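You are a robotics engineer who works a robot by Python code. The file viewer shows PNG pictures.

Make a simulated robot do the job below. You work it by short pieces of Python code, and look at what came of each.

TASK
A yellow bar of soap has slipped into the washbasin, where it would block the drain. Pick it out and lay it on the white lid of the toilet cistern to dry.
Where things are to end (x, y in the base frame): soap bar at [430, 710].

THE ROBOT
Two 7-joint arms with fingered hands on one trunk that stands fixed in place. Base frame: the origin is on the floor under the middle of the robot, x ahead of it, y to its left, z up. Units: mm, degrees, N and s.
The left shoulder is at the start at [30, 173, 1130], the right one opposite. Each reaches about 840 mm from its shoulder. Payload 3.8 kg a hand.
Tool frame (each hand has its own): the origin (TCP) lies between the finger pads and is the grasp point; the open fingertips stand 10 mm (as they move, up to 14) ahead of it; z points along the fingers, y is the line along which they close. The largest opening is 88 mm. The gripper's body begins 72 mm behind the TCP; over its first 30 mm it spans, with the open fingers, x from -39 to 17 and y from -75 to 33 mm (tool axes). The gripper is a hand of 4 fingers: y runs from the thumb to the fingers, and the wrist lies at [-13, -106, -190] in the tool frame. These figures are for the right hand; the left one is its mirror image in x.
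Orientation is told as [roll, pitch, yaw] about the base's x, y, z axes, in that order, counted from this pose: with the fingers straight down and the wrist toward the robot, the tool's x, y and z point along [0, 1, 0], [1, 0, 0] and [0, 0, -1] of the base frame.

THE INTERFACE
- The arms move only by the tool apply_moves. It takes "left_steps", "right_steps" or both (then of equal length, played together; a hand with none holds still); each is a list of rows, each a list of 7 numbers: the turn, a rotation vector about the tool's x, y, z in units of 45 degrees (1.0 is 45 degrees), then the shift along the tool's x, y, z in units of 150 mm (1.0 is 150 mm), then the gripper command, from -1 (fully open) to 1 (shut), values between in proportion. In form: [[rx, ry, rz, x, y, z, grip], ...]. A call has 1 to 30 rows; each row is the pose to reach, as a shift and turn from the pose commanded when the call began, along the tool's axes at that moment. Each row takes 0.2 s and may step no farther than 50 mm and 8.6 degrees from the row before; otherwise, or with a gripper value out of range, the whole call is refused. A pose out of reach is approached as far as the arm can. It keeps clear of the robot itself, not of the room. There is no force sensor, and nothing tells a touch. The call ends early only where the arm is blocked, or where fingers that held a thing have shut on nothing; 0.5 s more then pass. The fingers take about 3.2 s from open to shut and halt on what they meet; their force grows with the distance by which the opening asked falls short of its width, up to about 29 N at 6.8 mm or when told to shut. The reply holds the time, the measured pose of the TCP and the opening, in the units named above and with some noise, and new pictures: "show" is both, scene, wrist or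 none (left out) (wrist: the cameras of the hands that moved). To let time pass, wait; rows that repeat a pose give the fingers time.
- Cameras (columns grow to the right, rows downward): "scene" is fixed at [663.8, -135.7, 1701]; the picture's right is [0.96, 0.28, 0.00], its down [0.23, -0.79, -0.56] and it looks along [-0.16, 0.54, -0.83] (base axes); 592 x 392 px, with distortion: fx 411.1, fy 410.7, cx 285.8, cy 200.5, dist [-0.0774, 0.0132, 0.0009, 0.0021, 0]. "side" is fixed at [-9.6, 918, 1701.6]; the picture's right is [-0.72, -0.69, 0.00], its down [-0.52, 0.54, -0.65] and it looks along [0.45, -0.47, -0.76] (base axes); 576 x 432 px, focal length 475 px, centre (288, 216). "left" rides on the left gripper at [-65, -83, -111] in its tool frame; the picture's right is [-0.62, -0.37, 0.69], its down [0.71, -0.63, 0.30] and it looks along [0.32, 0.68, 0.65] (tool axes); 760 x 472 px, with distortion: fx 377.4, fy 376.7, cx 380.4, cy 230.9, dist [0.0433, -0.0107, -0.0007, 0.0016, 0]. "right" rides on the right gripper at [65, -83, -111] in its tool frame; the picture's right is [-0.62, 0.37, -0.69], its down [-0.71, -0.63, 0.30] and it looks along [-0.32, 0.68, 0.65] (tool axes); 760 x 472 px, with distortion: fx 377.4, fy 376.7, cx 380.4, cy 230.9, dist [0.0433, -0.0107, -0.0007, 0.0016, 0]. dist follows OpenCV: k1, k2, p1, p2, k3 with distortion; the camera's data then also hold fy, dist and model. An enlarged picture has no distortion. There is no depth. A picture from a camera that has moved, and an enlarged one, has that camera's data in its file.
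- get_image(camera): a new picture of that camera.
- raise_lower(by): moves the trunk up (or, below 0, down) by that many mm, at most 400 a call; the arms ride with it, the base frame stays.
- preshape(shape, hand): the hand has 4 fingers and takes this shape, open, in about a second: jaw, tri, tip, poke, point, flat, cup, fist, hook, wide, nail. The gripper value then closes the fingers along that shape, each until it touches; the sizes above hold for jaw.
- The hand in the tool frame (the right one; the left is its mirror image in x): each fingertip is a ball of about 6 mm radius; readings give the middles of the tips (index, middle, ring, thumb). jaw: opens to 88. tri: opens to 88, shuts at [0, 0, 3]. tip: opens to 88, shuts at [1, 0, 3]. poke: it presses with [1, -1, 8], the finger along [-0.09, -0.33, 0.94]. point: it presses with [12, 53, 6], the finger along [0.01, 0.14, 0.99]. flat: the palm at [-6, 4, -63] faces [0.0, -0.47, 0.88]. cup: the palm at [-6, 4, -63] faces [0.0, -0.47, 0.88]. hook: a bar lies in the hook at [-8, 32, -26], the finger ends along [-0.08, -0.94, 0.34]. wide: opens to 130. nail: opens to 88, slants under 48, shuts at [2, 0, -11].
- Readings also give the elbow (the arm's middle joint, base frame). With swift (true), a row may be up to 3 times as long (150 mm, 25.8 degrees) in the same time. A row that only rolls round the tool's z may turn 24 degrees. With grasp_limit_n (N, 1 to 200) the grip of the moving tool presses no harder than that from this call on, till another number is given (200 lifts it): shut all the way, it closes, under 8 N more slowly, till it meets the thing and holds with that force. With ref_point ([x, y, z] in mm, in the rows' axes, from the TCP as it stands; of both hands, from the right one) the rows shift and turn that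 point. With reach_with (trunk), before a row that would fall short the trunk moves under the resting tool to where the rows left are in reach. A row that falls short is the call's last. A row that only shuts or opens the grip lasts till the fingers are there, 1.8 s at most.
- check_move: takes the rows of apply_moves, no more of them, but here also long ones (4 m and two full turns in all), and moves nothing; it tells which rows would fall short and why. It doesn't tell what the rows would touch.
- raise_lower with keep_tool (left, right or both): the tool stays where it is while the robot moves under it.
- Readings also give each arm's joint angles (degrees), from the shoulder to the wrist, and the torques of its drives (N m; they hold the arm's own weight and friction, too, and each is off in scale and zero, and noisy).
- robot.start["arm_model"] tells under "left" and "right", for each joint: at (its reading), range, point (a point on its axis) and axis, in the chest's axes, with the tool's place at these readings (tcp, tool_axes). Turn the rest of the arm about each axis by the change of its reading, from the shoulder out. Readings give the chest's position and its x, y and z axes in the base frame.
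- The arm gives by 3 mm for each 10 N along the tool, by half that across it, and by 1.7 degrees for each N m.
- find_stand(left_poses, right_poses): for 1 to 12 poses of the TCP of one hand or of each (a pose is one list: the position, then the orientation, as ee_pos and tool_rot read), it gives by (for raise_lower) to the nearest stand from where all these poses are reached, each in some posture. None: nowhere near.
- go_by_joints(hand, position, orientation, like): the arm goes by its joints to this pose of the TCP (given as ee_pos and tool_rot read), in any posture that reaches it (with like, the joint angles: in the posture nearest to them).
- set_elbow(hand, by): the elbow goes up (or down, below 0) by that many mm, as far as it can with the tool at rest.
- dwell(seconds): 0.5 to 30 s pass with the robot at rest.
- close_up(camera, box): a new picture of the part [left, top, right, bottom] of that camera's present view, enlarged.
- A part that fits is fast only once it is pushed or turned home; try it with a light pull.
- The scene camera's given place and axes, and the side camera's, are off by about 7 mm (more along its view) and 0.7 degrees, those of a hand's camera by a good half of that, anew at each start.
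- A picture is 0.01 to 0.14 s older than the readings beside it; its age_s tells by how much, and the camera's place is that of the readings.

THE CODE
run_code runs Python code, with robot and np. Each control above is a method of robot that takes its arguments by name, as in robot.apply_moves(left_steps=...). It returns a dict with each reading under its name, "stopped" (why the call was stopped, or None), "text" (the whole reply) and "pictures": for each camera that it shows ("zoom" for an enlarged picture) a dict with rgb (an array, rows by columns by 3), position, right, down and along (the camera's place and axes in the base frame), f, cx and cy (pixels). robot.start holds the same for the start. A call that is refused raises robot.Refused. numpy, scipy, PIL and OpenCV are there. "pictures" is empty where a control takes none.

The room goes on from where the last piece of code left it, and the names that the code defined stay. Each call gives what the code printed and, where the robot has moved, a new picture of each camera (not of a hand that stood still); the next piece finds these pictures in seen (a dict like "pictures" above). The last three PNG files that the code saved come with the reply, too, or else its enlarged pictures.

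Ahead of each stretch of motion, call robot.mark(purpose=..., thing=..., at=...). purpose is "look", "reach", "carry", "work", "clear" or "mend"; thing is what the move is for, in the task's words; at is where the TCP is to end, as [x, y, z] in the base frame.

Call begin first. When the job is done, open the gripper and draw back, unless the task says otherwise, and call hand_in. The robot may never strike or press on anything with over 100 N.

Request:
begin()

```text
The code runs in /workdir/runs/start0.
time: 0.0
left_ee_pos: [375.5, 484.1, 1071.9]
left_tool_rot: [0.0, 0.0, 0.0]
left_width: 87.6
left_shape: jaw
left_fingertips: [[-5.2, 49.1, 1.9], [8.6, 49.7, 3.5], [22.5, 49.9, 0.0], [-0.1, -50.1, 0.5]]
left_joint angles: [48.2, 5.1, 1.1, 107.8, 29.1, 31.3, -74.1]
left_joint torques: [-1.85, -14.26, 0.76, -6.74, 0.27, -0.18, 0.12]
left_elbow: [72.9, 326.2, 1414.2]
right_ee_pos: [589.8, 80.9, 1021.8]
right_tool_rot: [0.0, -0.1, 0.0]
right_width: 87.5
right_shape: jaw
right_fingertips: [[4.4, 48.8, 1.6], [-9.2, 49.9, 3.1], [-23.0, 50.0, 0.4], [-0.1, -49.6, 1.2]]
right_joint angles: [-41.0, 53.7, -18.8, 80.4, -40.8, 29.6, 58.9]
right_joint torques: [-3.51, -11.96, -0.92, -3.96, -0.01, -0.31, -0.13]
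right_elbow: [249.3, -65.6, 1344.9]
trunk travel left (down, up): [-137.0, 453.0]
chest position: [0.5, 0.5, 1128.9]
chest axes: [[1.0, 0.0, -0.0002], [0.0, 1.0, -0.0002], [0.0002, 0.0002, 1.0]]
at 0 s; pictures: scene, right, left, side
```

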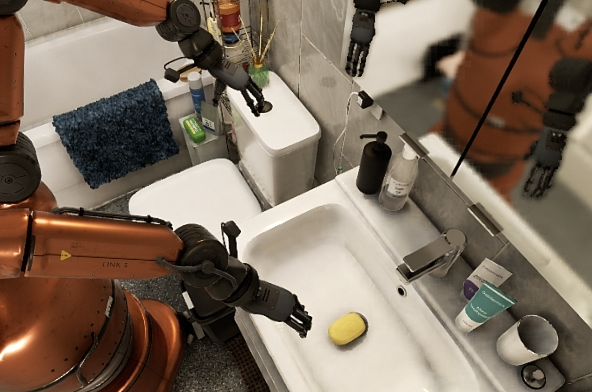

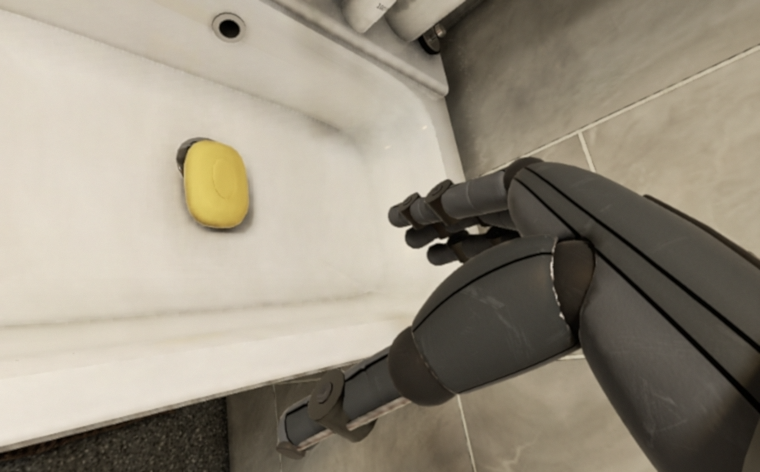

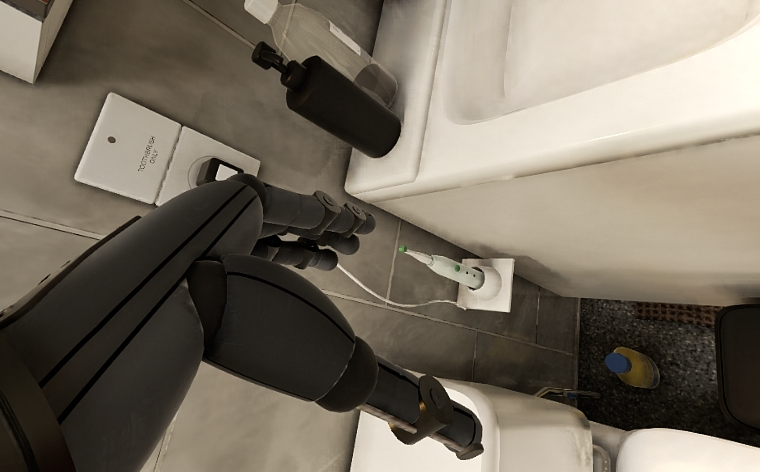

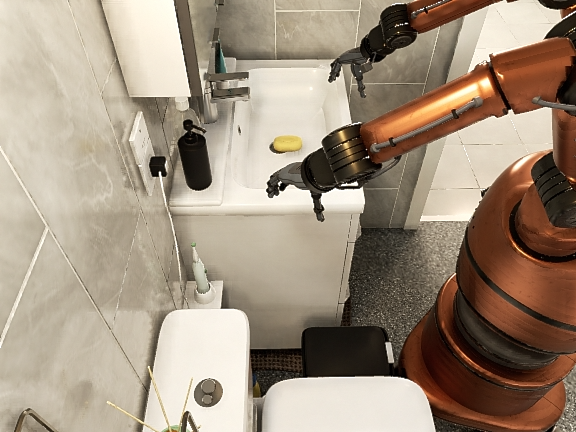

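```python
import numpy as np, json
from PIL import Image
S=robot.start
print(S.keys())
for k,p in S['pictures'].items():
    print(k,{a:(b if a!='rgb' else b.shape) for a,b in p.items()})
print(json.dumps(S['arm_model']))
z1=robot.close_up(camera='scene',box=[300,290,400,370])
z2=robot.close_up(camera='side',box=[245,110,335,180])
z3=robot.close_up(camera='right',box=[140,110,290,260])
for z in (z1,z2,z3):
    print({a:(b if a!='rgb' else b.shape) for a,b in z['pictures']['zoom'].items()})
```

```text
dict_keys(['stopped', 'text', 'time', 'left_ee_pos', 'left_tool_rot', 'left_width', 'left_shape', 'left_fingertips', 'left_joint angles', 'left_joint torques', 'left_elbow', 'right_ee_pos', 'right_tool_rot', 'right_width', 'right_shape', 'right_fingertips', 'right_joint angles', 'right_joint torques', 'right_elbow', 'trunk travel left (down, up)', 'chest position', 'chest axes', 'pictures', 'arm_model'])
scene {'position': array([ 663.8, -135.7, 1701. ]), 'right': array([0.9591, 0.283 , 0.    ]), 'down': array([ 0.2345, -0.7948, -0.5598]), 'along': array([-0.1584,  0.5369, -0.8286]), 'f': 411.1, 'cx': 285.8, 'cy': 200.5, 'fy': 410.7, 'dist': array([-0.0774,  0.0132,  0.0009,  0.0021,  0.    ]), 'model': 'radial', 'age_s': 0.055, 'rgb': (392, 592, 3)}
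right {'position': array([ 505.7,  146.6, 1133.8]), 'right': array([ 0.3693, -0.6196,  0.6926]), 'down': array([-0.6301, -0.7148, -0.3035]), 'along': array([ 0.6831, -0.3244, -0.6543]), 'f': 377.4, 'cx': 380.4, 'cy': 230.9, 'fy': 376.7, 'dist': array([ 0.0433, -0.0107, -0.0007,  0.0016,  0.    ]), 'model': 'radial', 'age_s': 0.04, 'rgb': (472, 760, 3)}
left {'position': array([ 292.6,  418.3, 1182.1]), 'right': array([-0.3681, -0.6211, -0.6919]), 'down': array([-0.6302,  0.7138, -0.3055]), 'along': array([ 0.6836,  0.3236, -0.6542]), 'f': 377.4, 'cx': 380.4, 'cy': 230.9, 'fy': 376.7, 'dist': array([ 0.0433, -0.0107, -0.0007,  0.0016,  0.    ]), 'model': 'radial', 'age_s': 0.039, 'rgb': (472, 760, 3)}
side {'position': array([  -9.6,  918. , 1701.6]), 'right': array([-0.7196, -0.6944,  0.    ]), 'down': array([-0.5249,  0.544 , -0.6546]), 'along': array([ 0.4545, -0.4711, -0.756 ]), 'f': 475.3, 'cx': 288.0, 'cy': 216.0, 'age_s': 0.087, 'rgb': (432, 576, 3)}
{"left": {"at": [48.15, 5.06, 1.08, 107.8, 29.09, 31.34, -74.07], "range": [[-129.0, 129.0], [-84.0, 118.0], [-147.0, 147.0], [2.0, 147.0], [-164.0, 164.0], [-115.0, 115.0], [-172.0, 172.0]], "point": [[29.8, 119.1, -148.3], [29.7, 173.3, 0.3], [35.4, 212.2, 88.6], [72.7, 326.5, 282.9], [141.9, 394.8, 253.4], [269.0, 496.1, 132.8], [311.1, 496.1, 76.9]], "axis": [[-0.0002, 0.3427, 0.9394], [-0.7449, 0.6268, -0.2289], [-0.0586, -0.4031, -0.9133], [-0.7322, 0.6392, -0.2352], [-0.6282, -0.5003, 0.5959], [-0.7678, 0.2747, -0.5788], [-0.602, -0.0001, 0.7985]], "slides": [false, false, false, false, false, false, false], "tcp": [375.0, 483.5, -56.9], "tool_axes": [[0.0001, 1.0, 0.0002], [1.0, -0.0001, 0.0002], [0.0002, 0.0002, -1.0]]}, "right": {"at": [-41.02, 53.72, -18.79, 80.37, -40.76, 29.57, 58.88], "range": [[-129.0, 129.0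], [-84.0, 118.0], [-147.0, 147.0], [2.0, 147.0], [-164.0, 164.0], [-115.0, 115.0], [-172.0, 172.0]], "point": [[29.8, -119.4, -148.3], [29.7, -173.6, 0.2], [88.5, -145.2, 71.6], [248.3, -65.4, 214.1], [335.0, -17.1, 192.4], [482.1, 68.5, 82.8], [524.2, 68.5, 26.9]], "axis": [[0.0002, 0.3431, -0.9393], [-0.6564, 0.7087, 0.2587], [0.608, 0.294, 0.7375], [-0.4777, 0.8774, 0.044], [0.7269, 0.4228, -0.5411], [-0.684, 0.5168, -0.5149], [0.6017, 0.0004, -0.7988]], "slides": [false, false, false, false, false, false, false], "tcp": [588.0, 81.2, -107.0], "tool_axes": [[-0.0003, 1.0, 0.0002], [1.0, 0.0003, -0.0002], [-0.0002, 0.0002, -1.0]]}}
{'position': array([ 663.8, -135.7, 1701. ]), 'right': array([0.9591, 0.283 , 0.    ]), 'down': array([ 0.2345, -0.7948, -0.5598]), 'along': array([-0.1584,  0.5369, -0.8286]), 'f': 1952.5, 'cx': -13.1, 'cy': -427.0, 'age_s': 0.055, 'rgb': (393, 592, 3)}
{'position': array([  -9.6,  918. , 1701.6]), 'right': array([-0.7196, -0.6944,  0.    ]), 'down': array([-0.5249,  0.544 , -0.6546]), 'along': array([ 0.4545, -0.4711, -0.756 ]), 'f': 2933.5, 'cx': 275.7, 'cy': 654.2, 'age_s': 0.087, 'rgb': (432, 576, 3)}
{'position': array([ 505.7,  146.6, 1133.8]), 'right': array([ 0.3693, -0.6196,  0.6926]), 'down': array([-0.6301, -0.7148, -0.3035]), 'along': array([ 0.6831, -0.3244, -0.6543]), 'f': 1193.2, 'cx': 897.4, 'cy': 380.3, 'age_s': 0.04, 'rgb': (473, 760, 3)}
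at 0 s; pictures: 002_zoom.png, 003_zoom.png, 004_zoom.png
```

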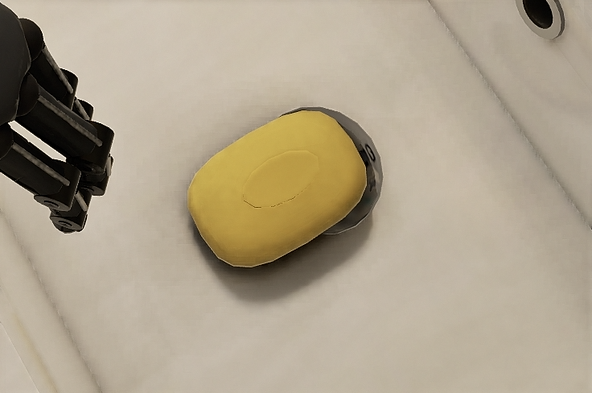

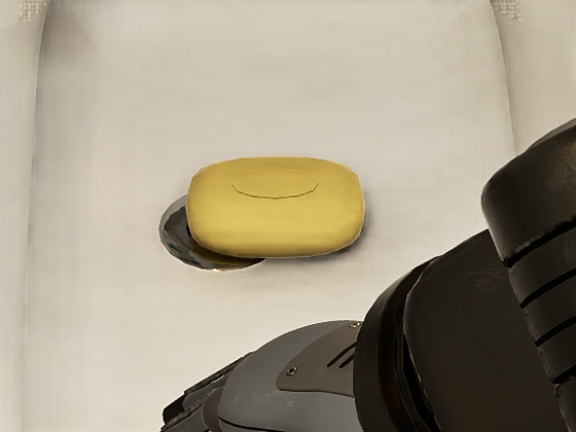

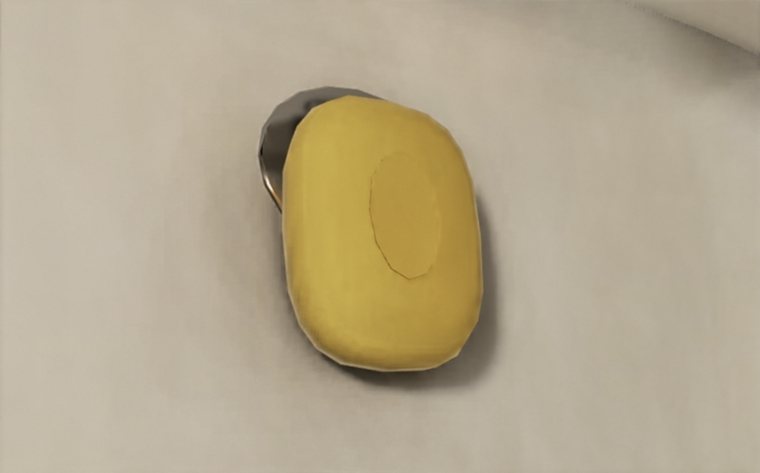

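```python
import cv2
def ray(p,u,v):
    f=p['f']; fy=p.get('fy',f)
    if 'dist' in p and p['dist'] is not None:
        K=np.array([[f,0,p['cx']],[0,fy,p['cy']],[0,0,1.]])
        x,y=cv2.undistortPoints(np.array([[[u,v]]],float),K,np.array(p['dist'],float))[0,0]
    else:
        x,y=(u-p['cx'])/f,(v-p['cy'])/fy
    d=np.array(p['along'])+x*np.array(p['right'])+y*np.array(p['down'])
    return np.array(p['position'],float),d/np.linalg.norm(d)
def tri(*rs):
    A=np.zeros((3,3));b=np.zeros(3)
    for o,d in rs:
        M=np.eye(3)-np.outer(d,d);A+=M;b+=M@o
    X=np.linalg.solve(A,b)
    return X.round(1),[round(float(np.linalg.norm(np.cross(X-o,d))),1) for o,d in rs]
def atz(p,u,v,z):
    o,d=ray(p,u,v); return (o+d*(z-o[2])/d[2]).round(1)
def proj(p,X):
    X=np.array(X,float)-np.array(p['position'])
    x,y,z=X@np.array(p['right']),X@np.array(p['down']),X@np.array(p['along'])
    x/=z;y/=z
    if 'dist' in p and p['dist'] is not None:
        k1,k2,p1,p2,k3=p['dist'];r2=x*x+y*y;s=1+k1*r2+k2*r2*r2
        x,y=x*s+2*p1*x*y+p2*(r2+2*x*x),y*s+p1*(r2+2*y*y)+2*p2*x*y
    return np.array([p['cx']+p['f']*x,p['cy']+p.get('fy',p['f'])*y])
Z1,Z2,Z3=[z['pictures']['zoom'] for z in (z1,z2,z3)]
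r1,r2,r3=ray(Z1,281,178),ray(Z2,275,183),ray(Z3,405,214)
print(tri(r1,r2,r3),tri(r1,r2),tri(r1,r3),tri(r2,r3))
print('oval ends',tri(ray(Z1,244,201),ray(Z2,319,185),ray(Z3,412,279)),tri(ray(Z1,318,155),ray(Z2,232,184),ray(Z3,398,151)))
a=robot.close_up(camera='scene',box=[200,40,360,200])['pictures']['zoom']
b=robot.close_up(camera='side',box=[110,280,300,432])['pictures']['zoom']
c=robot.close_up(camera='side',box=[130,40,390,240])['pictures']['zoom']
```

```text
(array([719.2, 158.7, 820. ]), [3.9, 3.2, 2.6]) (array([718.2, 159.6, 818.8]), [3.2, 3.2]) (array([715.5, 155.9, 828. ]), [1.4, 1.4]) (array([724.8, 157.5, 815.2]), [0.3, 0.3])
oval ends (array([705.4, 144.1, 818.6]), [3.9, 3.0, 3.1]) (array([732.9, 173.4, 820.3]), [3.7, 2.9, 2.6])
at 0 s; pictures: 005_zoom.png, 006_zoom.png, 007_zoom.png
```

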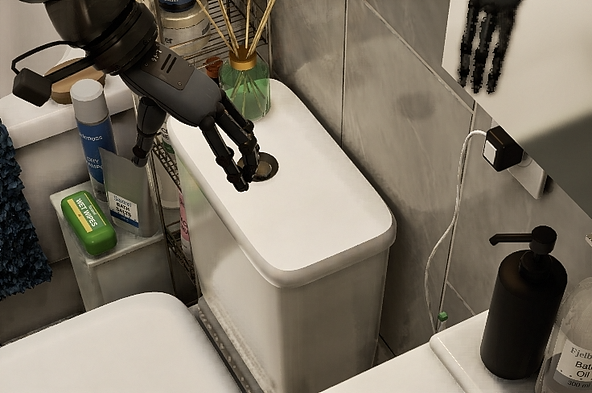

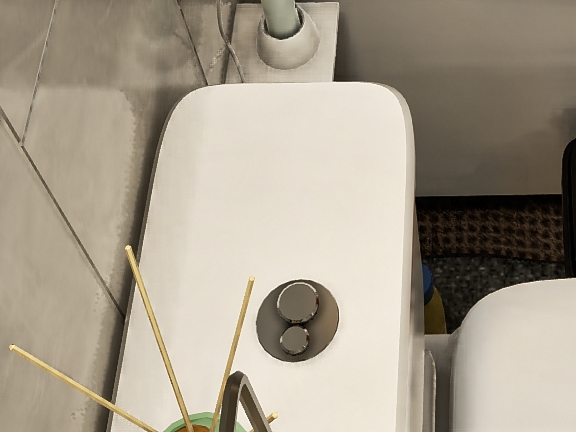

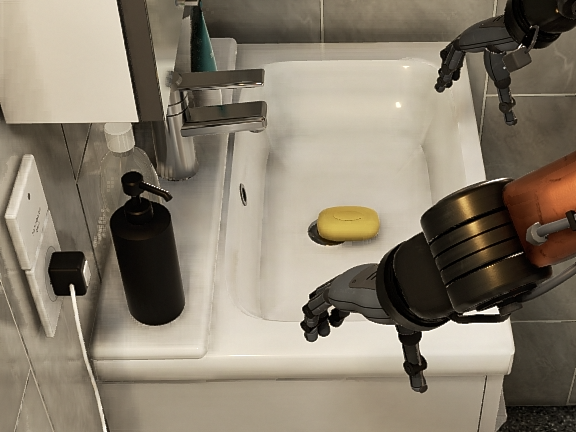

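```python
SC,SD,SR,SL=[S['pictures'][k] for k in ('scene','side','right','left')]
th=np.radians(45)
U=np.array([np.cos(th),np.sin(th),0]);V=np.array([-np.sin(th),np.cos(th),0])
def room(X): X=np.array(X,float);return np.array([X@U,X@V,X[2]]).round(0)
def T(n,*rs):
    X,e=tri(*rs);print(n,X,e,'room',room(X));return X
T('button',ray(a,259,166),ray(b,298,320))
T('pump top',ray(a,543,236),ray(c,132,178))
T('pump nozzle',ray(a,492,239),ray(c,169,196))
T('overflow',ray(SC,402,291),ray(c,243,194),ray(SR,229,27))
T('tap spout',ray(SC,402,270),ray(c,265,110))
T('tap lever',ray(SC,408,262),ray(c,264,77))
T('plug',ray(a,502,148),ray(c,68,270))
T('basin corner',ray(SC,335,178),ray(c,92,358),ray(SL,346,190))
print('soap',room([719,159,820]),'target',room([430,710,0]))
for z in (760,780,800,820):
    print(z,[atz(a,*q,z)[:2] for q in [(283,273),(392,222)]],[atz(b,*q,z)[:2] for q in [(395,92),(187,93)]])
    print(proj(a,[430,710,z]),proj(b,[430,710,z]))
# hand check
for h in ('left','right'):
    R=np.array([[0,1,0],[1,0,0],[0,0,-1.]]).T
    for t in S[h+'_fingertips']:
        X=np.array(S[h+'_ee_pos'])+R@np.array(t)
        print(h,X.round(0),proj(a,X).round(0),proj(Z1,X).round(0),proj(c,X).round(0),proj(S['pictures'][h],X).round(0))
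```

```text
button [329.  777.2 798.4] [5.2, 5.2] room [782. 317. 798.]
pump top [ 692.1  486.3 1075.7] [5.1, 5.1] room [ 833. -146. 1076.]
pump nozzle [ 650.8  475.1 1070.6] [5.0, 5.0] room [ 796. -124. 1071.]
overflow [814.8 255.6 858.6] [3.7, 2.9, 3.2] room [ 757. -395.  859.]
tap spout [783.8 236.8 988.9] [1.3, 1.3] room [ 722. -387.  989.]
tap lever [ 785.2  233.4 1031.3] [1.5, 1.5] room [ 720. -390. 1031.]
plug [ 639.6  600.4 1063.8] [7.1, 7.1] room [ 877.  -28. 1064.]
basin corner [647.3 551.2 900.6] [70.2, 49.5, 25.6] room [847. -68. 901.]
soap [ 621. -396.  820.] target [806. 198.   0.]
760 [array([399. , 638.7]), array([508.8, 761.9])] [array([431.9, 605.9]), array([548.6, 719.7])]
[322.665879   237.64542259] [293.87842891 182.69797052]
780 [array([404.6, 622.3]), array([512.1, 742.9])] [array([422.6, 612.5]), array([536.8, 723.9])]
[322.82134013 226.74170861] [290.38132675 170.45627371]
800 [array([410.2, 605.8]), array([515.4, 723.8])] [array([413.2, 619.2]), array([524.9, 728.1])]
[322.98096444 215.5459976 ] [286.77624752 157.83660039]
820 [array([415.9, 589.3]), array([518.7, 704.7])] [array([403.8, 625.8]), array([513. , 732.4])]
[323.14492145 204.04640105] [283.05811194 144.82117038]
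left [ 425.  479. 1070.] [249. 181.] [-135. -846.] [340. 318.] [363. 219.]
left [ 425.  493. 1068.] [255. 172.] [-124. -864.] [328. 327.] [348. 239.]
left [ 425.  507. 1072.] [260. 159.] [-114. -890.] [316. 333.] [326. 256.]
left [ 325.  484. 1071.] [148. 154.] [-334. -899.] [423. 381.] [459. 428.]
right [ 639.   85. 1020.] [366. 682.] [ 96. 140.] [444.  84.] [398. 220.]
right [ 640.   72. 1019.] [363. 701.] [ 89. 180.] [451.  80.] [412. 239.]
right [ 640.   58. 1021.] [358. 720.] [ 79. 216.] [458.  73.] [432. 256.]
right [ 540.   81. 1021.] [230. 648.] [-173.   75.] [513. 116.] [301. 422.]
at 0 s; pictures: none, as the robot has not moved
```

```python
from scipy.spatial.transform import Rotation as Rot, Slerp
R0=np.array([[0,1,0],[1,0,0],[0,0,-1.]]).T
def Rm(rpy): return Rot.from_euler('xyz',rpy,degrees=True).as_matrix()@R0
def row(p0,Ra,p,Rb,g):
    rv=Rot.from_matrix(Ra.T@Rb).as_rotvec(degrees=True)/45
    return [*map(float,rv),*map(float,Ra.T@(np.array(p,float)-p0)/150),float(g)]
p0=np.array(S['left_ee_pos']);Ra=Rm(S['left_tool_rot'])
poses=[([560,330,1075],[0,0,-25]),([690,190,1000],[0,0,-43]),([719,159,900],[0,0,-43]),([719,159,808],[0,0,-43]),([700,180,980],[0,0,-43]),([480,420,1000],[0,0,0]),([430,710,900],[0,0,47]),([430,710,818],[0,0,47])]
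r=robot.check_move(left_steps=[row(p0,Ra,p,Rm(o),-1) for p,o in poses]);print(r['text'])
print(robot.find_stand(left_poses=[p+o for p,o in poses])['text'])
d=robot.close_up(camera='scene',box=[215,130,592,392])['pictures']['zoom']
e=robot.close_up(camera='scene',box=[225,20,315,110])['pictures']['zoom']
f=robot.close_up(camera='side',box=[250,0,576,240])['pictures']['zoom']
```

```text
left hand would fall short: row 4 (row 4: the arm is stretched; short by 79.0 mm and 0.0 degrees; another posture of the arm reaches the last pose; with reach_with the robot looks for a place from which the rows are in reach)
left fingertips at the last pose, as now bent (base frame): [[467.0, 742.0, 816.0], [457.0, 752.0, 815.0], [447.0, 762.0, 818.0], [396.0, 673.0, 817.0]]
by: None
at 0 s; pictures: scene, side, 010_zoom.png, 011_zoom.png, 012_zoom.png
```

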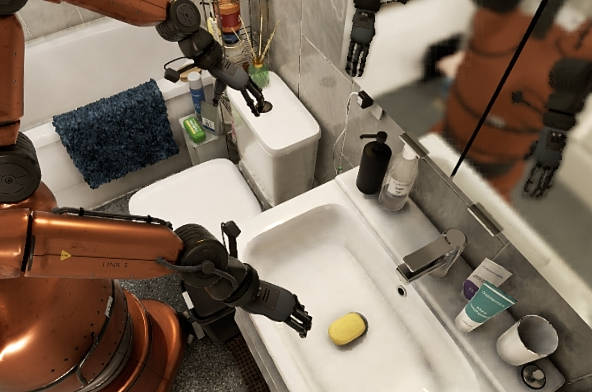

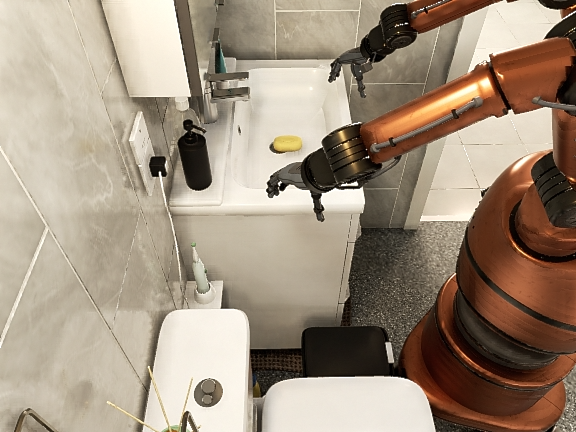

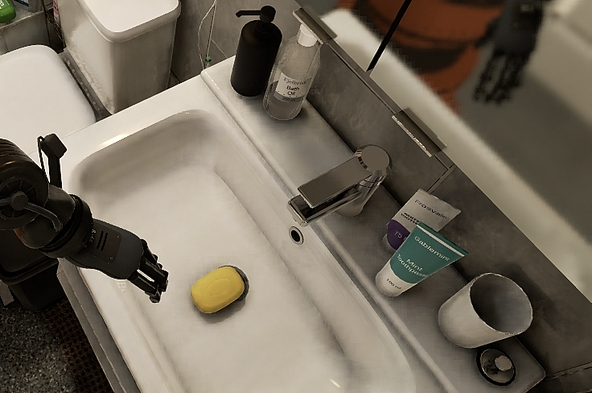

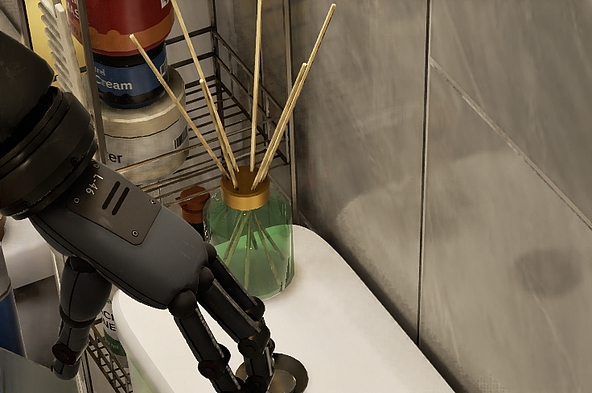

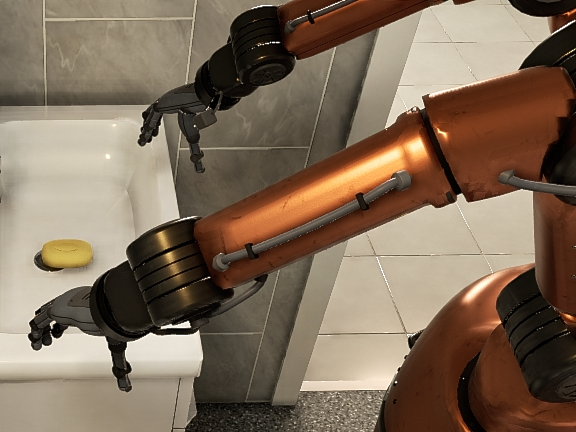

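```python
T('ledge corner',ray(d,202,72),ray(c,205,356),ray(SL,415,179))
for z in (880,900):
    print(z,'front edge',[room(atz(SR,*q,z)) for q in [(0,445),(200,398),(340,366)]],[room(atz(f,*q,z)) for q in [(198,365),(160,108)]])
    print(z,'left edge',[room(atz(SL,*q,z)) for q in [(420,190),(600,152),(750,122)]],[room(atz(d,*q,z)) for q in [(70,134),(200,74)]])
    print(z,'inner left',[room(atz(d,*q,z)) for q in [(90,153),(170,116)]],'inner front',[room(atz(d,*q,z)) for q in [(112,290),(160,380)]])
def Rg(yaw,lean,pitch=0):
    return Rm([0,0,yaw])@Rot.from_euler('x',pitch,degrees=True).as_matrix()@Rot.from_euler('y',lean,degrees=True).as_matrix()
print(Rg(-43,15).round(2))
for lean in (8,10,12,15,18,22):
    ps=[([560,330,1075],Rg(-25,lean/2)),([690,190,1000],Rg(-43,lean)),([710,150,860],Rg(-43,lean)),([719,159,805],Rg(-43,lean))]
    r=robot.check_move(left_steps=[row(p0,Ra,p,o,-1) for p,o in ps]);print(lean,r['text'])
def mask(p):
    hsv=cv2.cvtColor(p['rgb'].astype(np.uint8),cv2.COLOR_RGB2HSV)
    m=((hsv[...,0]>17)&(hsv[...,0]<35)&(hsv[...,1]>110)&(hsv[...,2]>85)).astype(np.uint8)
    m=cv2.morphologyEx(m,cv2.MORPH_OPEN,np.ones((5,5),np.uint8))
    cs,_=cv2.findContours(m,cv2.RETR_EXTERNAL,cv2.CHAIN_APPROX_NONE)
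    return max(cs,key=cv2.contourArea)[:,0,:].astype(float)
from scipy.optimize import least_squares
angs=np.linspace(0,2*np.pi,48,endpoint=False);DD=np.c_[np.cos(angs),np.sin(angs)]
def planes(p,C=None):
    C=mask(p) if C is None else C
    h=(C@DD.T).max(0)+0.5
    # support planes through camera
    N=DD[:,:1]*np.array(p['right'])+DD[:,1:]*np.array(p['down'])-((h-DD@np.array([p['cx'],p['cy']]))/p['f'])[:,None]*np.array(p['along'])
    return np.array(p['position']),N/np.linalg.norm(N,axis=1)[:,None]
def supp(N,q):
    R=Rot.from_euler('xyz',q[3:6],degrees=True).as_matrix();n=np.abs(N@R)*q[6:9]
    q1=q[9]/(q[9]-1);q2=q[10]/(q[10]-1)
    return ((n[:,0]**q1+n[:,1]**q1)**(q2/q1)+n[:,2]**q2)**(1/q2)
def fit(views,sig):
    PL=[planes(p) for p in views]
    def res(q):
        out=[]
        for i,(o,N) in enumerate(PL):
            off=q[11+3*i:14+3*i]
            out+=list((N@(q[:3]-o-off)+supp(N,q))/0.7)+list(off/sig[i])
        return out
    s=least_squares(res,np.r_[719,159,806,0,0,47,42,28,14,3,3,np.zeros(3*len(views))])
    return s.x.round(1),np.sqrt(np.mean(s.fun**2))
print(fit([Z1,Z2,Z3],[10,12,4]))
```

```text
ledge corner [610.5 492.3 890.1] [2.1, 2.4, 1.3] room [780. -84. 890.]
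880 front edge [array([ 445., -264.,  880.]), array([ 443., -347.,  880.]), array([ 441., -454.,  880.])] [array([457., -81., 880.]), array([ 450., -704.,  880.])]
880 left edge [array([778., -75., 880.]), array([595., -80., 880.]), array([511., -81., 880.])] [array([524., -81., 880.]), array([777., -79., 880.])]
880 inner left [array([ 537., -129.,  880.]), array([ 686., -129.,  880.])] inner front [array([ 467., -340.,  880.]), array([ 468., -471.,  880.])]
900 front edge [array([ 446., -264.,  900.]), array([ 445., -340.,  900.]), array([ 443., -438.,  900.])] [array([461., -63., 900.]), array([ 455., -671.,  900.])]
900 left edge [array([760., -64., 900.]), array([588., -69., 900.]), array([511., -70., 900.])] [array([521., -93., 900.]), array([768., -91., 900.])]
900 inner left [array([ 533., -140.,  900.]), array([ 679., -140.,  900.])] inner front [array([ 465., -345.,  900.]), array([ 466., -473.,  900.])]
[[ 0.66  0.73  0.18]
 [ 0.71 -0.68  0.19]
 [ 0.26  0.   -0.97]]
8 every row is in reach
left fingertips at the last pose, as now bent (base frame): [[751.0, 122.0, 803.0], [762.0, 131.0, 804.0], [771.0, 141.0, 809.0], [682.0, 193.0, 804.0]]
10 every row is in reach
left fingertips at the last pose, as now bent (base frame): [[751.0, 122.0, 802.0], [762.0, 131.0, 804.0], [771.0, 141.0, 809.0], [682.0, 193.0, 804.0]]
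12 every row is in reach
left fingertips at the last pose, as now bent (base frame): [[751.0, 122.0, 802.0], [762.0, 131.0, 804.0], [771.0, 141.0, 810.0], [682.0, 193.0, 804.0]]
15 every row is in reach
left fingertips at the last pose, as now bent (base frame): [[752.0, 122.0, 802.0], [762.0, 131.0, 805.0], [770.0, 141.0, 811.0], [682.0, 193.0, 804.0]]
18 every row is in reach
left fingertips at the last pose, as now bent (base frame): [[752.0, 122.0, 802.0], [762.0, 131.0, 805.0], [770.0, 140.0, 812.0], [682.0, 193.0, 804.0]]
22 every row is in reach
left fingertips at the last pose, as now bent (base frame): [[752.0, 122.0, 802.0], [762.0, 131.0, 806.0], [770.0, 140.0, 814.0], [682.0, 193.0, 804.0]]
(array([ 7.160e+02,  1.578e+02,  8.136e+02,  1.800e+00, -2.000e-01,
        4.550e+01,  4.080e+01,  2.630e+01,  1.590e+01,  3.100e+00,
        3.000e+00,  1.100e+00,  1.400e+00,  3.800e+00, -8.000e-01,
       -8.200e+00,  2.800e+00, -1.000e-01,  7.000e-01, -9.000e-01]), np.float64(0.27136259931869744))
at 0 s; pictures: scene, side
```

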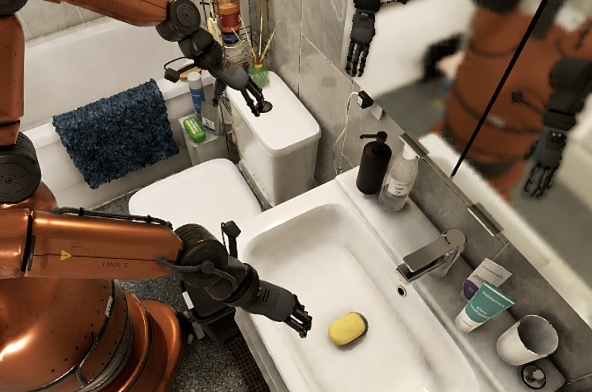

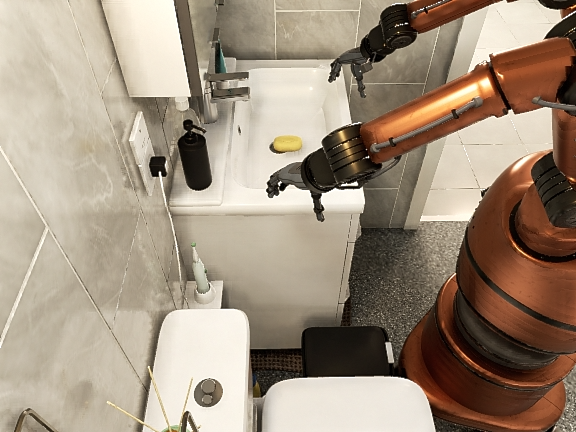

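```python
np.set_printoptions(suppress=True,linewidth=160)
def prof(n,ramp=3):
    v=np.array([min(1,(i+1)/(ramp+1),(n-i)/(ramp+1)) for i in range(n)]);return np.cumsum(v)/v.sum()
def line(p0,Ra,p1,Rb,n,g0,g1=None,ramp=3):
    g1=g0 if g1 is None else g1
    sl=Slerp([0,1],Rot.from_matrix([Ra,Rb]));p0=np.array(p0,float);p1=np.array(p1,float)
    return [row(p0,Ra,p0+s*(p1-p0),sl(min(s,1)).as_matrix(),g0+s*(g1-g0)) for s in prof(n,ramp)]
RG=Rg(-44,12)
soap=np.array([717,158,810.])
pre=soap-RG[:,2]*95-RG[:,0]*3
pr0=np.array(S['right_ee_pos']);Rr=Rm(S['right_tool_rot'])
L=line(p0,Ra,pre,RG,15,-1)
Rr_rows=line(pr0,Rr,[560,-30,1030],Rr,11,-1);Rr_rows+= [Rr_rows[-1]]*4
ck=robot.check_move(left_steps=L,right_steps=Rr_rows);print(ck['text'],pre)
if 'every row is in reach' in ck['text']:
    robot.mark(purpose='reach',thing='soap bar',at=[float(x) for x in soap])
    r=robot.apply_moves(left_steps=L,right_steps=Rr_rows,show='both');print(r['text'])
    cmdP,cmdR=pre.copy(),RG.copy()
```

```text
every row is in reach
left fingertips at the last pose, as now bent (base frame): [[733.0, 104.0, 900.0], [743.0, 113.0, 902.0], [752.0, 123.0, 907.0], [665.0, 176.0, 902.0]]
right fingertips at the last pose, as now bent (base frame): [[607.0, -25.0, 1029.0], [608.0, -39.0, 1028.0], [608.0, -53.0, 1031.0], [508.0, -30.0, 1030.0]] [701.24094309 141.68101886 902.300287  ]
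time: 3.5
left_ee_pos: [699.5, 140.6, 901.8]
left_tool_rot: [11.7, 0.0, -43.9]
left_width: 87.6
left_shape: jaw
left_fingertips: [[-5.2, 49.1, 1.9], [8.6, 49.7, 3.5], [22.5, 49.9, 0.0], [-0.1, -50.1, 0.5]]
left_joint angles: [2.9, 65.1, -0.9, 58.0, 8.0, 24.1, -63.2]
left_joint torques: [-6.82, -24.04, 1.38, -6.64, 0.25, -0.56, 0.05]
left_elbow: [335.6, 225.6, 1219.6]
right_ee_pos: [557.9, -28.3, 1030.8]
right_tool_rot: [0.0, 0.0, 0.0]
right_width: 87.9
right_shape: jaw
right_fingertips: [[4.4, 48.8, 1.6], [-9.2, 49.9, 3.1], [-23.0, 50.0, 0.4], [-0.1, -49.6, 1.2]]
right_joint angles: [-38.9, 39.8, -25.6, 100.2, -45.6, 18.5, 56.8]
right_joint torques: [-2.98, -8.95, -1.0, -3.58, 0.1, -0.31, -0.11]
right_elbow: [219.1, -126.4, 1391.3]
left joints allow a turn about the tool's z of: [20.0, -40.0]
right joints allow a turn about the tool's z of: [110.0, -130.0]
trunk travel left (down, up): [-137.0, 453.0]
chest position: [0.6, 0.3, 1128.9]
chest axes: [[1.0, 0.0, -0.0003], [0.0, 1.0, 0.0], [0.0003, 0.0, 1.0]]
at 4 s; pictures: scene, right, left, side
```

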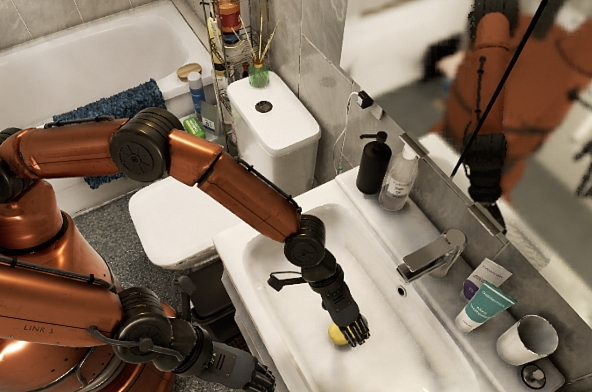

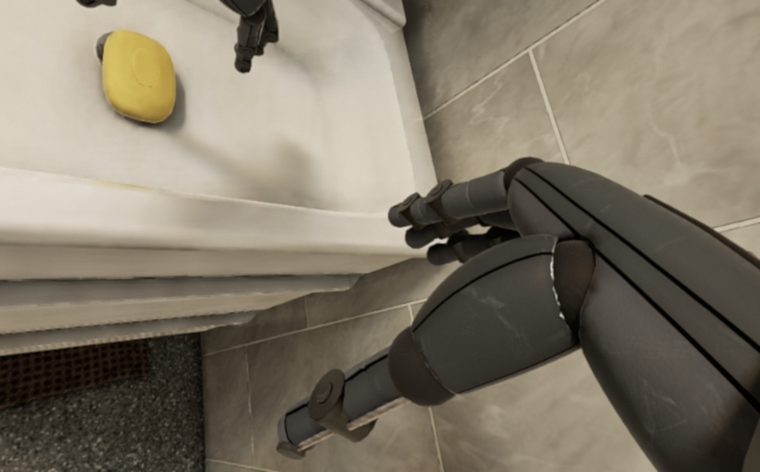

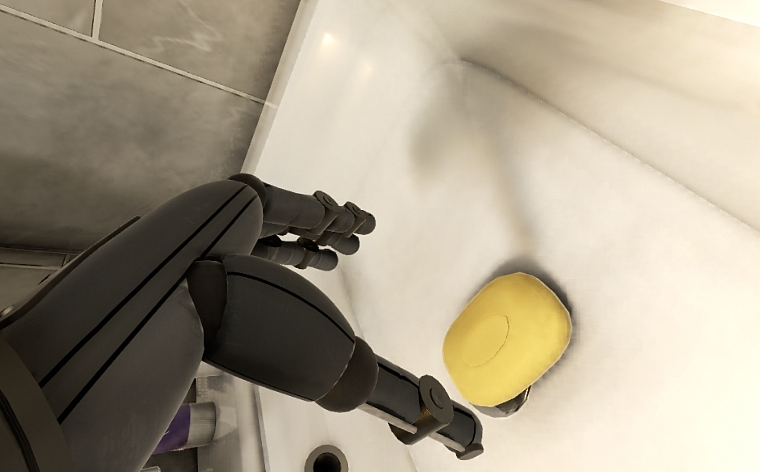

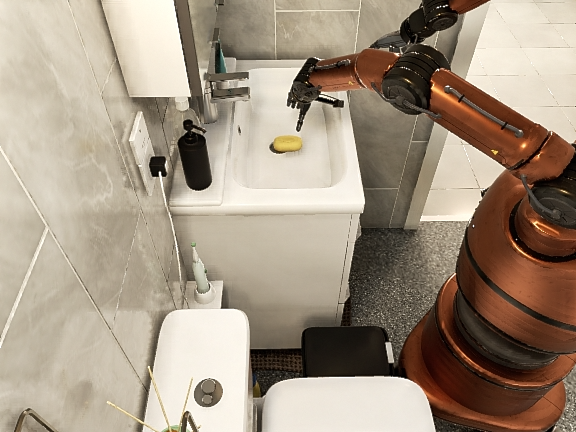

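```python
r1_=r
Z4=robot.close_up(camera='left',box=[400,245,620,445])['pictures']['zoom']
Z5=robot.close_up(camera='right',box=[60,0,300,150])['pictures']['zoom']
Z6=robot.close_up(camera='side',box=[240,85,350,168])['pictures']['zoom']
for vs,sg in (([Z1,Z2,Z3,Z4,Z5],[10,12,4,3,4]),([Z3,Z4,Z5],[4,3,4])):
    print(fit(vs,sg))
Rl=Rm(r['left_tool_rot'])
for t in r['left_fingertips']:
    X=np.array(r['left_ee_pos'])+Rl@np.array(t);print(X.round(1),proj(Z5,X).round(0),proj(Z6,X).round(0))
```

```text
(array([719.9, 158.1, 808.8,   0.4,  -0.2,  45.4,  41.1,  26.5,  15.2,   3. ,   3.1,   4.6,   0.1,   4.2,  -1.6,  -3. ,   3.8,   2.4,   0.9,  -3.5,  -2.1,
        -1.2,   1.7,   0.9,   1.5,  -0.7]), np.float64(0.27800816848371696))
(array([725.6, 159.5, 801.3,  -0.4,   2.4,  44.3,  43.2,  27.4,  18.9,   3. ,   2.6,   1.3,   1.8,  -0.7,  -0.9,  -0.8,   0.2,   0.3,  -0.4,   0.3]), np.float64(0.21533883344106622))
[731.6 103.2 898.9] [560. 203.] [312. 110.]
[741.6 112.7 900.1] [559. 156.] [286. 108.]
[750.7 121.9 906.4] [566. 100.] [262.  99.]
[663.4 175.3 901.3] [86.  0.] [313. 224.]
at 4 s; pictures: 024_zoom.png, 025_zoom.png, 026_zoom.png
```

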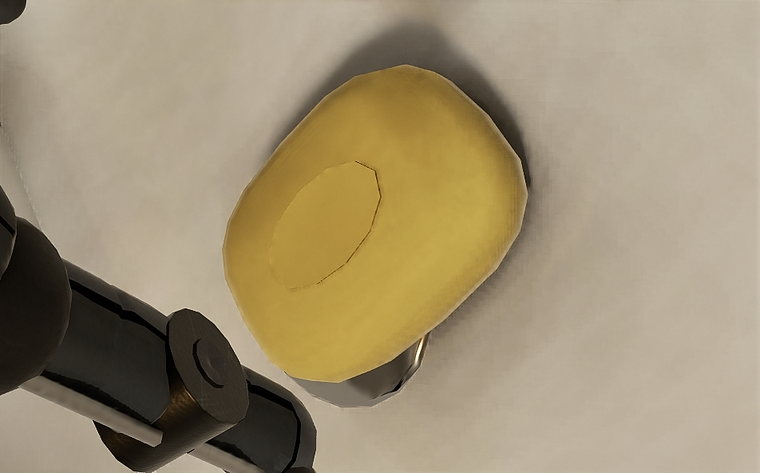

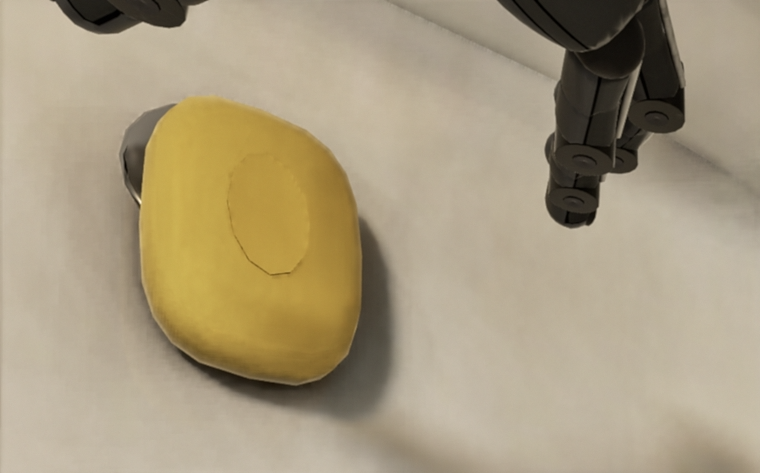

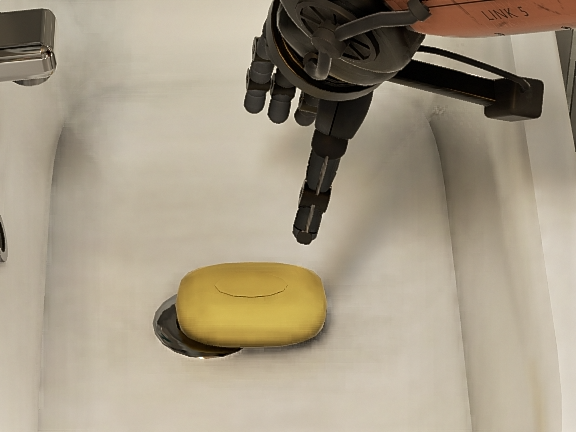

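```python
Z7=robot.close_up(camera='left',box=[290,180,410,290])['pictures']['zoom']
Z8=robot.close_up(camera='scene',box=[215,65,335,165])['pictures']['zoom']
Z9=robot.close_up(camera='scene',box=[310,280,410,360])['pictures']['zoom']
for t in r['left_fingertips']:
    X=np.array(r['left_ee_pos'])+Rl@np.array(t);print(X.round(1),proj(Z7,X).round(0),proj(Z9,X).round(0))
```

```text
[731.6 103.2 898.9] [450. 167.] [270. 309.]
[741.6 112.7 900.1] [386. 254.] [300. 292.]
[750.7 121.9 906.4] [293. 328.] [329. 271.]
[663.4 175.3 901.3] [ 871. 1060.] [145.  93.]
at 4 s; pictures: 027_zoom.png, 028_zoom.png, 029_zoom.png
```

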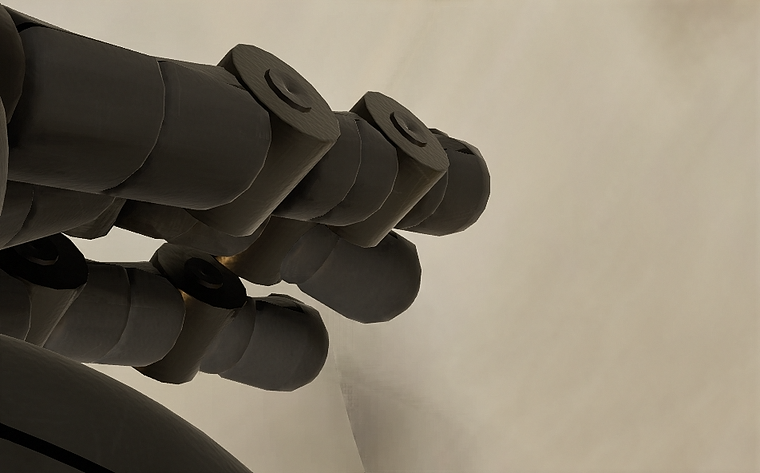

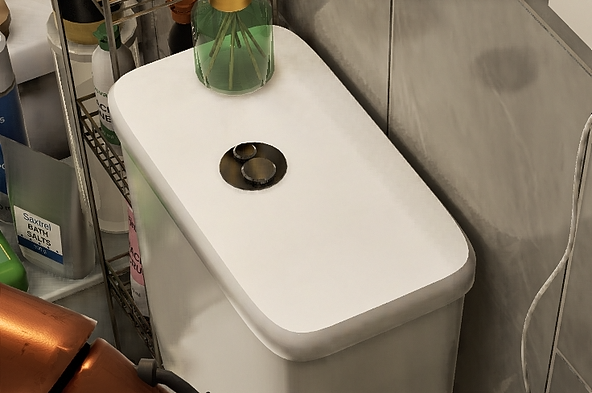

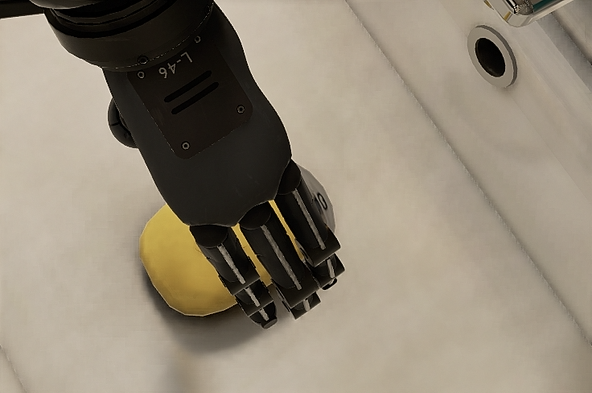

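```python
def corr(p,c6):
    A=np.array([p['right'],p['down'],p['along']],float).T
    A2=A@Rot.from_rotvec(c6[3:],degrees=True).as_matrix()
    q=dict(p);q['position']=np.array(p['position'])+A@c6[:3];q['right'],q['down'],q['along']=A2.T
    return q
def tips(rr,h):
    R=Rm(rr[h+'_tool_rot']);return [np.array(rr[h+'_ee_pos'])+R@np.array(t) for t in rr[h+'_fingertips']]
tl0,tr0,tl1=tips(S,'left'),tips(S,'right'),tips(r1_,'left')
L1=r1_['pictures']['left']
# cam idx: 0 scene,1 side,2 right,3 left
known=[(0,a,tl0[0],(242,186),2),(0,a,tl0[3],(140,160),2),(0,Z1,tr0[2],(70,220),4),(0,Z9,tl1[0],(267,315),3),(0,Z9,tl1[2],(327,277),3),(0,e,tl0[3],(66,367),4),
(1,c,tl0[0],(337,319),2),(1,c,tl0[1],(324,329),2),(1,c,tl0[2],(310,335),2),(1,c,tl0[3],(419,385),2),(1,c,tr0[0],(440,86),2),(1,c,tr0[3],(510,119),2),
(1,Z6,tl1[0],(305,116),2),(1,Z6,tl1[1],(278,113),2),(1,Z6,tl1[2],(254,103),2),(1,Z6,tl1[3],(305,231),2),
(2,Z5,tl1[0],(571,206),4),(2,SR,tr0[0],(399,216),2),(2,SR,tr0[1],(416,237),2),(2,SR,tr0[2],(438,254),2),
(3,Z7,tl1[0],(445,190),8),(3,Z7,tl1[1],(374,278),8),(3,Z7,tl1[2],(280,344),8),(3,L1,tl1[3],(462,437),5)]
free={'oval':[(0,Z1,(281,178),2),(1,Z2,(275,183),2),(2,Z3,(405,214),2),(2,Z5,(268,213),2),(3,Z4,(326,225),2),(1,Z6,(251,285),2)],
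'over':[(0,Z9,(492,56),2),(1,c,(243,194),1.5),(2,SR,(229,27),1.5),(3,L1,(326,466),3)],
'button':[(0,Z8,(253,166),1.5),(1,b,(298,320),1.5)],
'bigbutton':[(0,Z8,(258,169),1.5),(1,b,(297,301),1.5)],
'pump':[(0,a,(543,234),2),(1,c,(132,178),2),(3,SL,(260,52),3)],
'ledge':[(0,d,(202,72),3),(1,c,(205,356),3),(3,SL,(415,179),3)]}
names=list(free)
sil=[(0,Z1),(1,Z2),(2,Z3),(3,Z4),(2,Z5)]
silC=[mask(p) for _,p in sil]
sig=np.array([[7,7,12,.7,.7,.7]]*2+[[3,3,5,.4,.4,.4]]*2)
def res(x):
    C=x[:24].reshape(4,6);q=x[24:35];P=x[35:].reshape(-1,3)
    out=list((C/sig).ravel())
    for i,p,X,uv,s in known: out+=list((proj(corr(p,C[i]),X)-uv)/s)
    for n,X in zip(names,P):
        for i,p,uv,s in free[n]: out+=list((proj(corr(p,C[i]),X)-uv)/s)
    for (i,p),cc in zip(sil,silC):
        o,N=planes(corr(p,C[i]),cc);out+=list((N@(q[:3]-o)+supp(N,q))/1.5)
    return out
x0=np.r_[np.zeros(24),720,158,808,0,0,45,41,26.5,15,3,3,np.concatenate([tri(*[ray(p,*uv) for _,p,uv,_ in free[n]])[0] for n in names])]
s=least_squares(res,x0,loss='soft_l1');CC=s.x[:24].reshape(4,6);Q=s.x[24:35]
sd=np.sqrt(np.diag(np.linalg.inv(s.jac.T@s.jac)))
print(CC.round(2));print(Q.round(1),sd[24:35].round(1))
for n,X,e_ in zip(names,s.x[35:].reshape(-1,3),sd[35:].reshape(-1,3)):print(n,X.round(1),e_.round(1),room(X))
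print(s.fun[24:24+2*len(known)+40].round(1))
zl=s.x[35:].reshape(-1,3)[2][2]
print([room(atz(corr(b,CC[1]),*q,zl)) for q in [(290,83),(407,200),(147,200)]],[room(atz(corr(Z8,CC[0]),*q,zl)) for q in [(390,303),(220,258),(420,182)]])
```

```text
[[ 2.64 -3.11 -1.53  0.    0.14  0.55]
 [-0.13 -0.51  0.35  0.09  0.24 -0.18]
 [-0.77  1.71 -0.33  0.16 -0.24  0.14]
 [ 1.1  -2.84 -4.81 -0.25  0.01  0.21]]
[717.2 158.4 809.4   0.6  -0.2  45.4  41.1  26.5  15.    3.1   3.2] [0.9 0.6 1.  3.2 0.9 0.7 0.4 0.4 3.4 0.1 0.9]
oval [717.2 158.3 822.6] [1.  0.6 1.2] [ 619. -395.  823.]
over [813.1 254.  860.3] [1.4 1.  1.7] [ 755. -395.  860.]
button [330.8 775.8 801.9] [2.  2.5 3.5] [782. 315. 802.]
bigbutton [338.5 768.7 807.4] [1.9 2.5 3.4] [783. 304. 807.]
pump [ 694.2  484.8 1078.1] [1.8 1.8 2. ] [ 834. -148. 1078.]
ledge [611.2 489.8 890.5] [4.3 2.7 4.9] [779. -86. 890.]
[-0.1 -0.3  0.4 -0.1  0.7  0.7 -0.9 -1.1 -1.5 -1.   0.2 -0.1 -0.6  0.6 -0.   0.3  1.1  0.  -0.2 -0.8  0.3  0.1 -0.2 -0.  -0.6 -0.4 -0.  -0.  -0.   0.3 -0.2
 -1.  -0.6 -0.9  0.9  0.7 -0.2 -0.3 -1.2 -0.1 -0.4 -0.5  0.8 -0.9  1.2 -0.2 -0.5 -1.8 -0.3  0.1  0.   0.6 -0.1  1.   0.1  0.  -1.8  0.3  0.   0.2  0.3 -0.2
  0.1 -0.2 -0.1  1.  -0.2  0.5 -0.4  0.2 -0.3 -0.1  0.3 -0.1  0.2  0.1  0.2  0.2  0.3  0.2 -0.9  0.2 -0.7  0.7 -0.2 -0.1 -0.4  0. ]
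[array([804., 136., 802.]), array([713., 231., 802.]), array([896., 228., 802.])] [array([806., 132., 802.]), array([714., 237., 802.]), array([892., 232., 802.])]
at 4 s; pictures: none, as the robot has not moved
```

```python
soap=Q[:3].copy()
RG2=Rg(-44.6,12)
G=soap-3*U;G[2]=813.0
pm=np.array(r['left_ee_pos']);Rl=Rm(r['left_tool_rot'])
L=line(pm,Rl,G,RG2,6,-1,-0.7,ramp=2)
L+=[L[-1][:6]+[1.0]]
ck=robot.check_move(left_steps=L);print(ck['text'])
if 'every row is in reach' in ck['text']:
    robot.mark(purpose='reach',thing='soap bar',at=[float(x) for x in G])
    r=robot.apply_moves(left_steps=L,grasp_limit_n=12,show='both');print(r['text'])
    Za=robot.close_up(camera='side',box=[240,100,350,183])['pictures']['zoom']
    Zb=robot.close_up(camera='right',box=[30,0,270,150])['pictures']['zoom']
```

```text
every row is in reach
left fingertips at the last pose, as now bent (base frame): [[748.0, 120.0, 811.0], [759.0, 129.0, 813.0], [768.0, 138.0, 819.0], [681.0, 193.0, 813.0]]
time: 7.8
left_ee_pos: [716.8, 157.3, 812.6]
left_tool_rot: [12.3, 0.2, -44.8]
left_width: 0.1
left_shape: jaw
left_fingertips: [[-4.8, 4.2, 4.4], [9.9, 3.0, 3.7], [23.0, 2.4, 0.5], [1.1, -2.8, 2.6]]
left_joint angles: [8.7, 81.1, 2.8, 39.6, 6.8, 26.9, -69.1]
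left_joint torques: [-7.37, -23.96, 1.11, -6.74, 0.17, -0.44, 0.07]
left_elbow: [353.1, 221.7, 1128.4]
right_ee_pos: [557.9, -28.6, 1030.4]
right_tool_rot: [0.0, 0.0, 0.0]
right_width: 87.9
right_shape: jaw
right_fingertips: [[4.4, 48.8, 1.6], [-9.2, 49.9, 3.1], [-23.0, 50.0, 0.4], [-0.1, -49.6, 1.2]]
right_joint angles: [-38.9, 39.8, -25.6, 100.3, -45.6, 18.5, 56.8]
right_joint torques: [-3.08, -9.05, -0.68, -3.68, 0.09, -0.35, -0.08]
right_elbow: [219.1, -126.4, 1391.3]
left joints allow a turn about the tool's z of: [10.0, -100.0]
trunk travel left (down, up): [-137.0, 453.0]
chest position: [0.6, 0.3, 1128.9]
chest axes: [[1.0, 0.0, -0.0003], [0.0, 1.0, 0.0], [0.0003, 0.0, 1.0]]
at 8 s; pictures: scene, left, side, 032_zoom.png, 033_zoom.png
```

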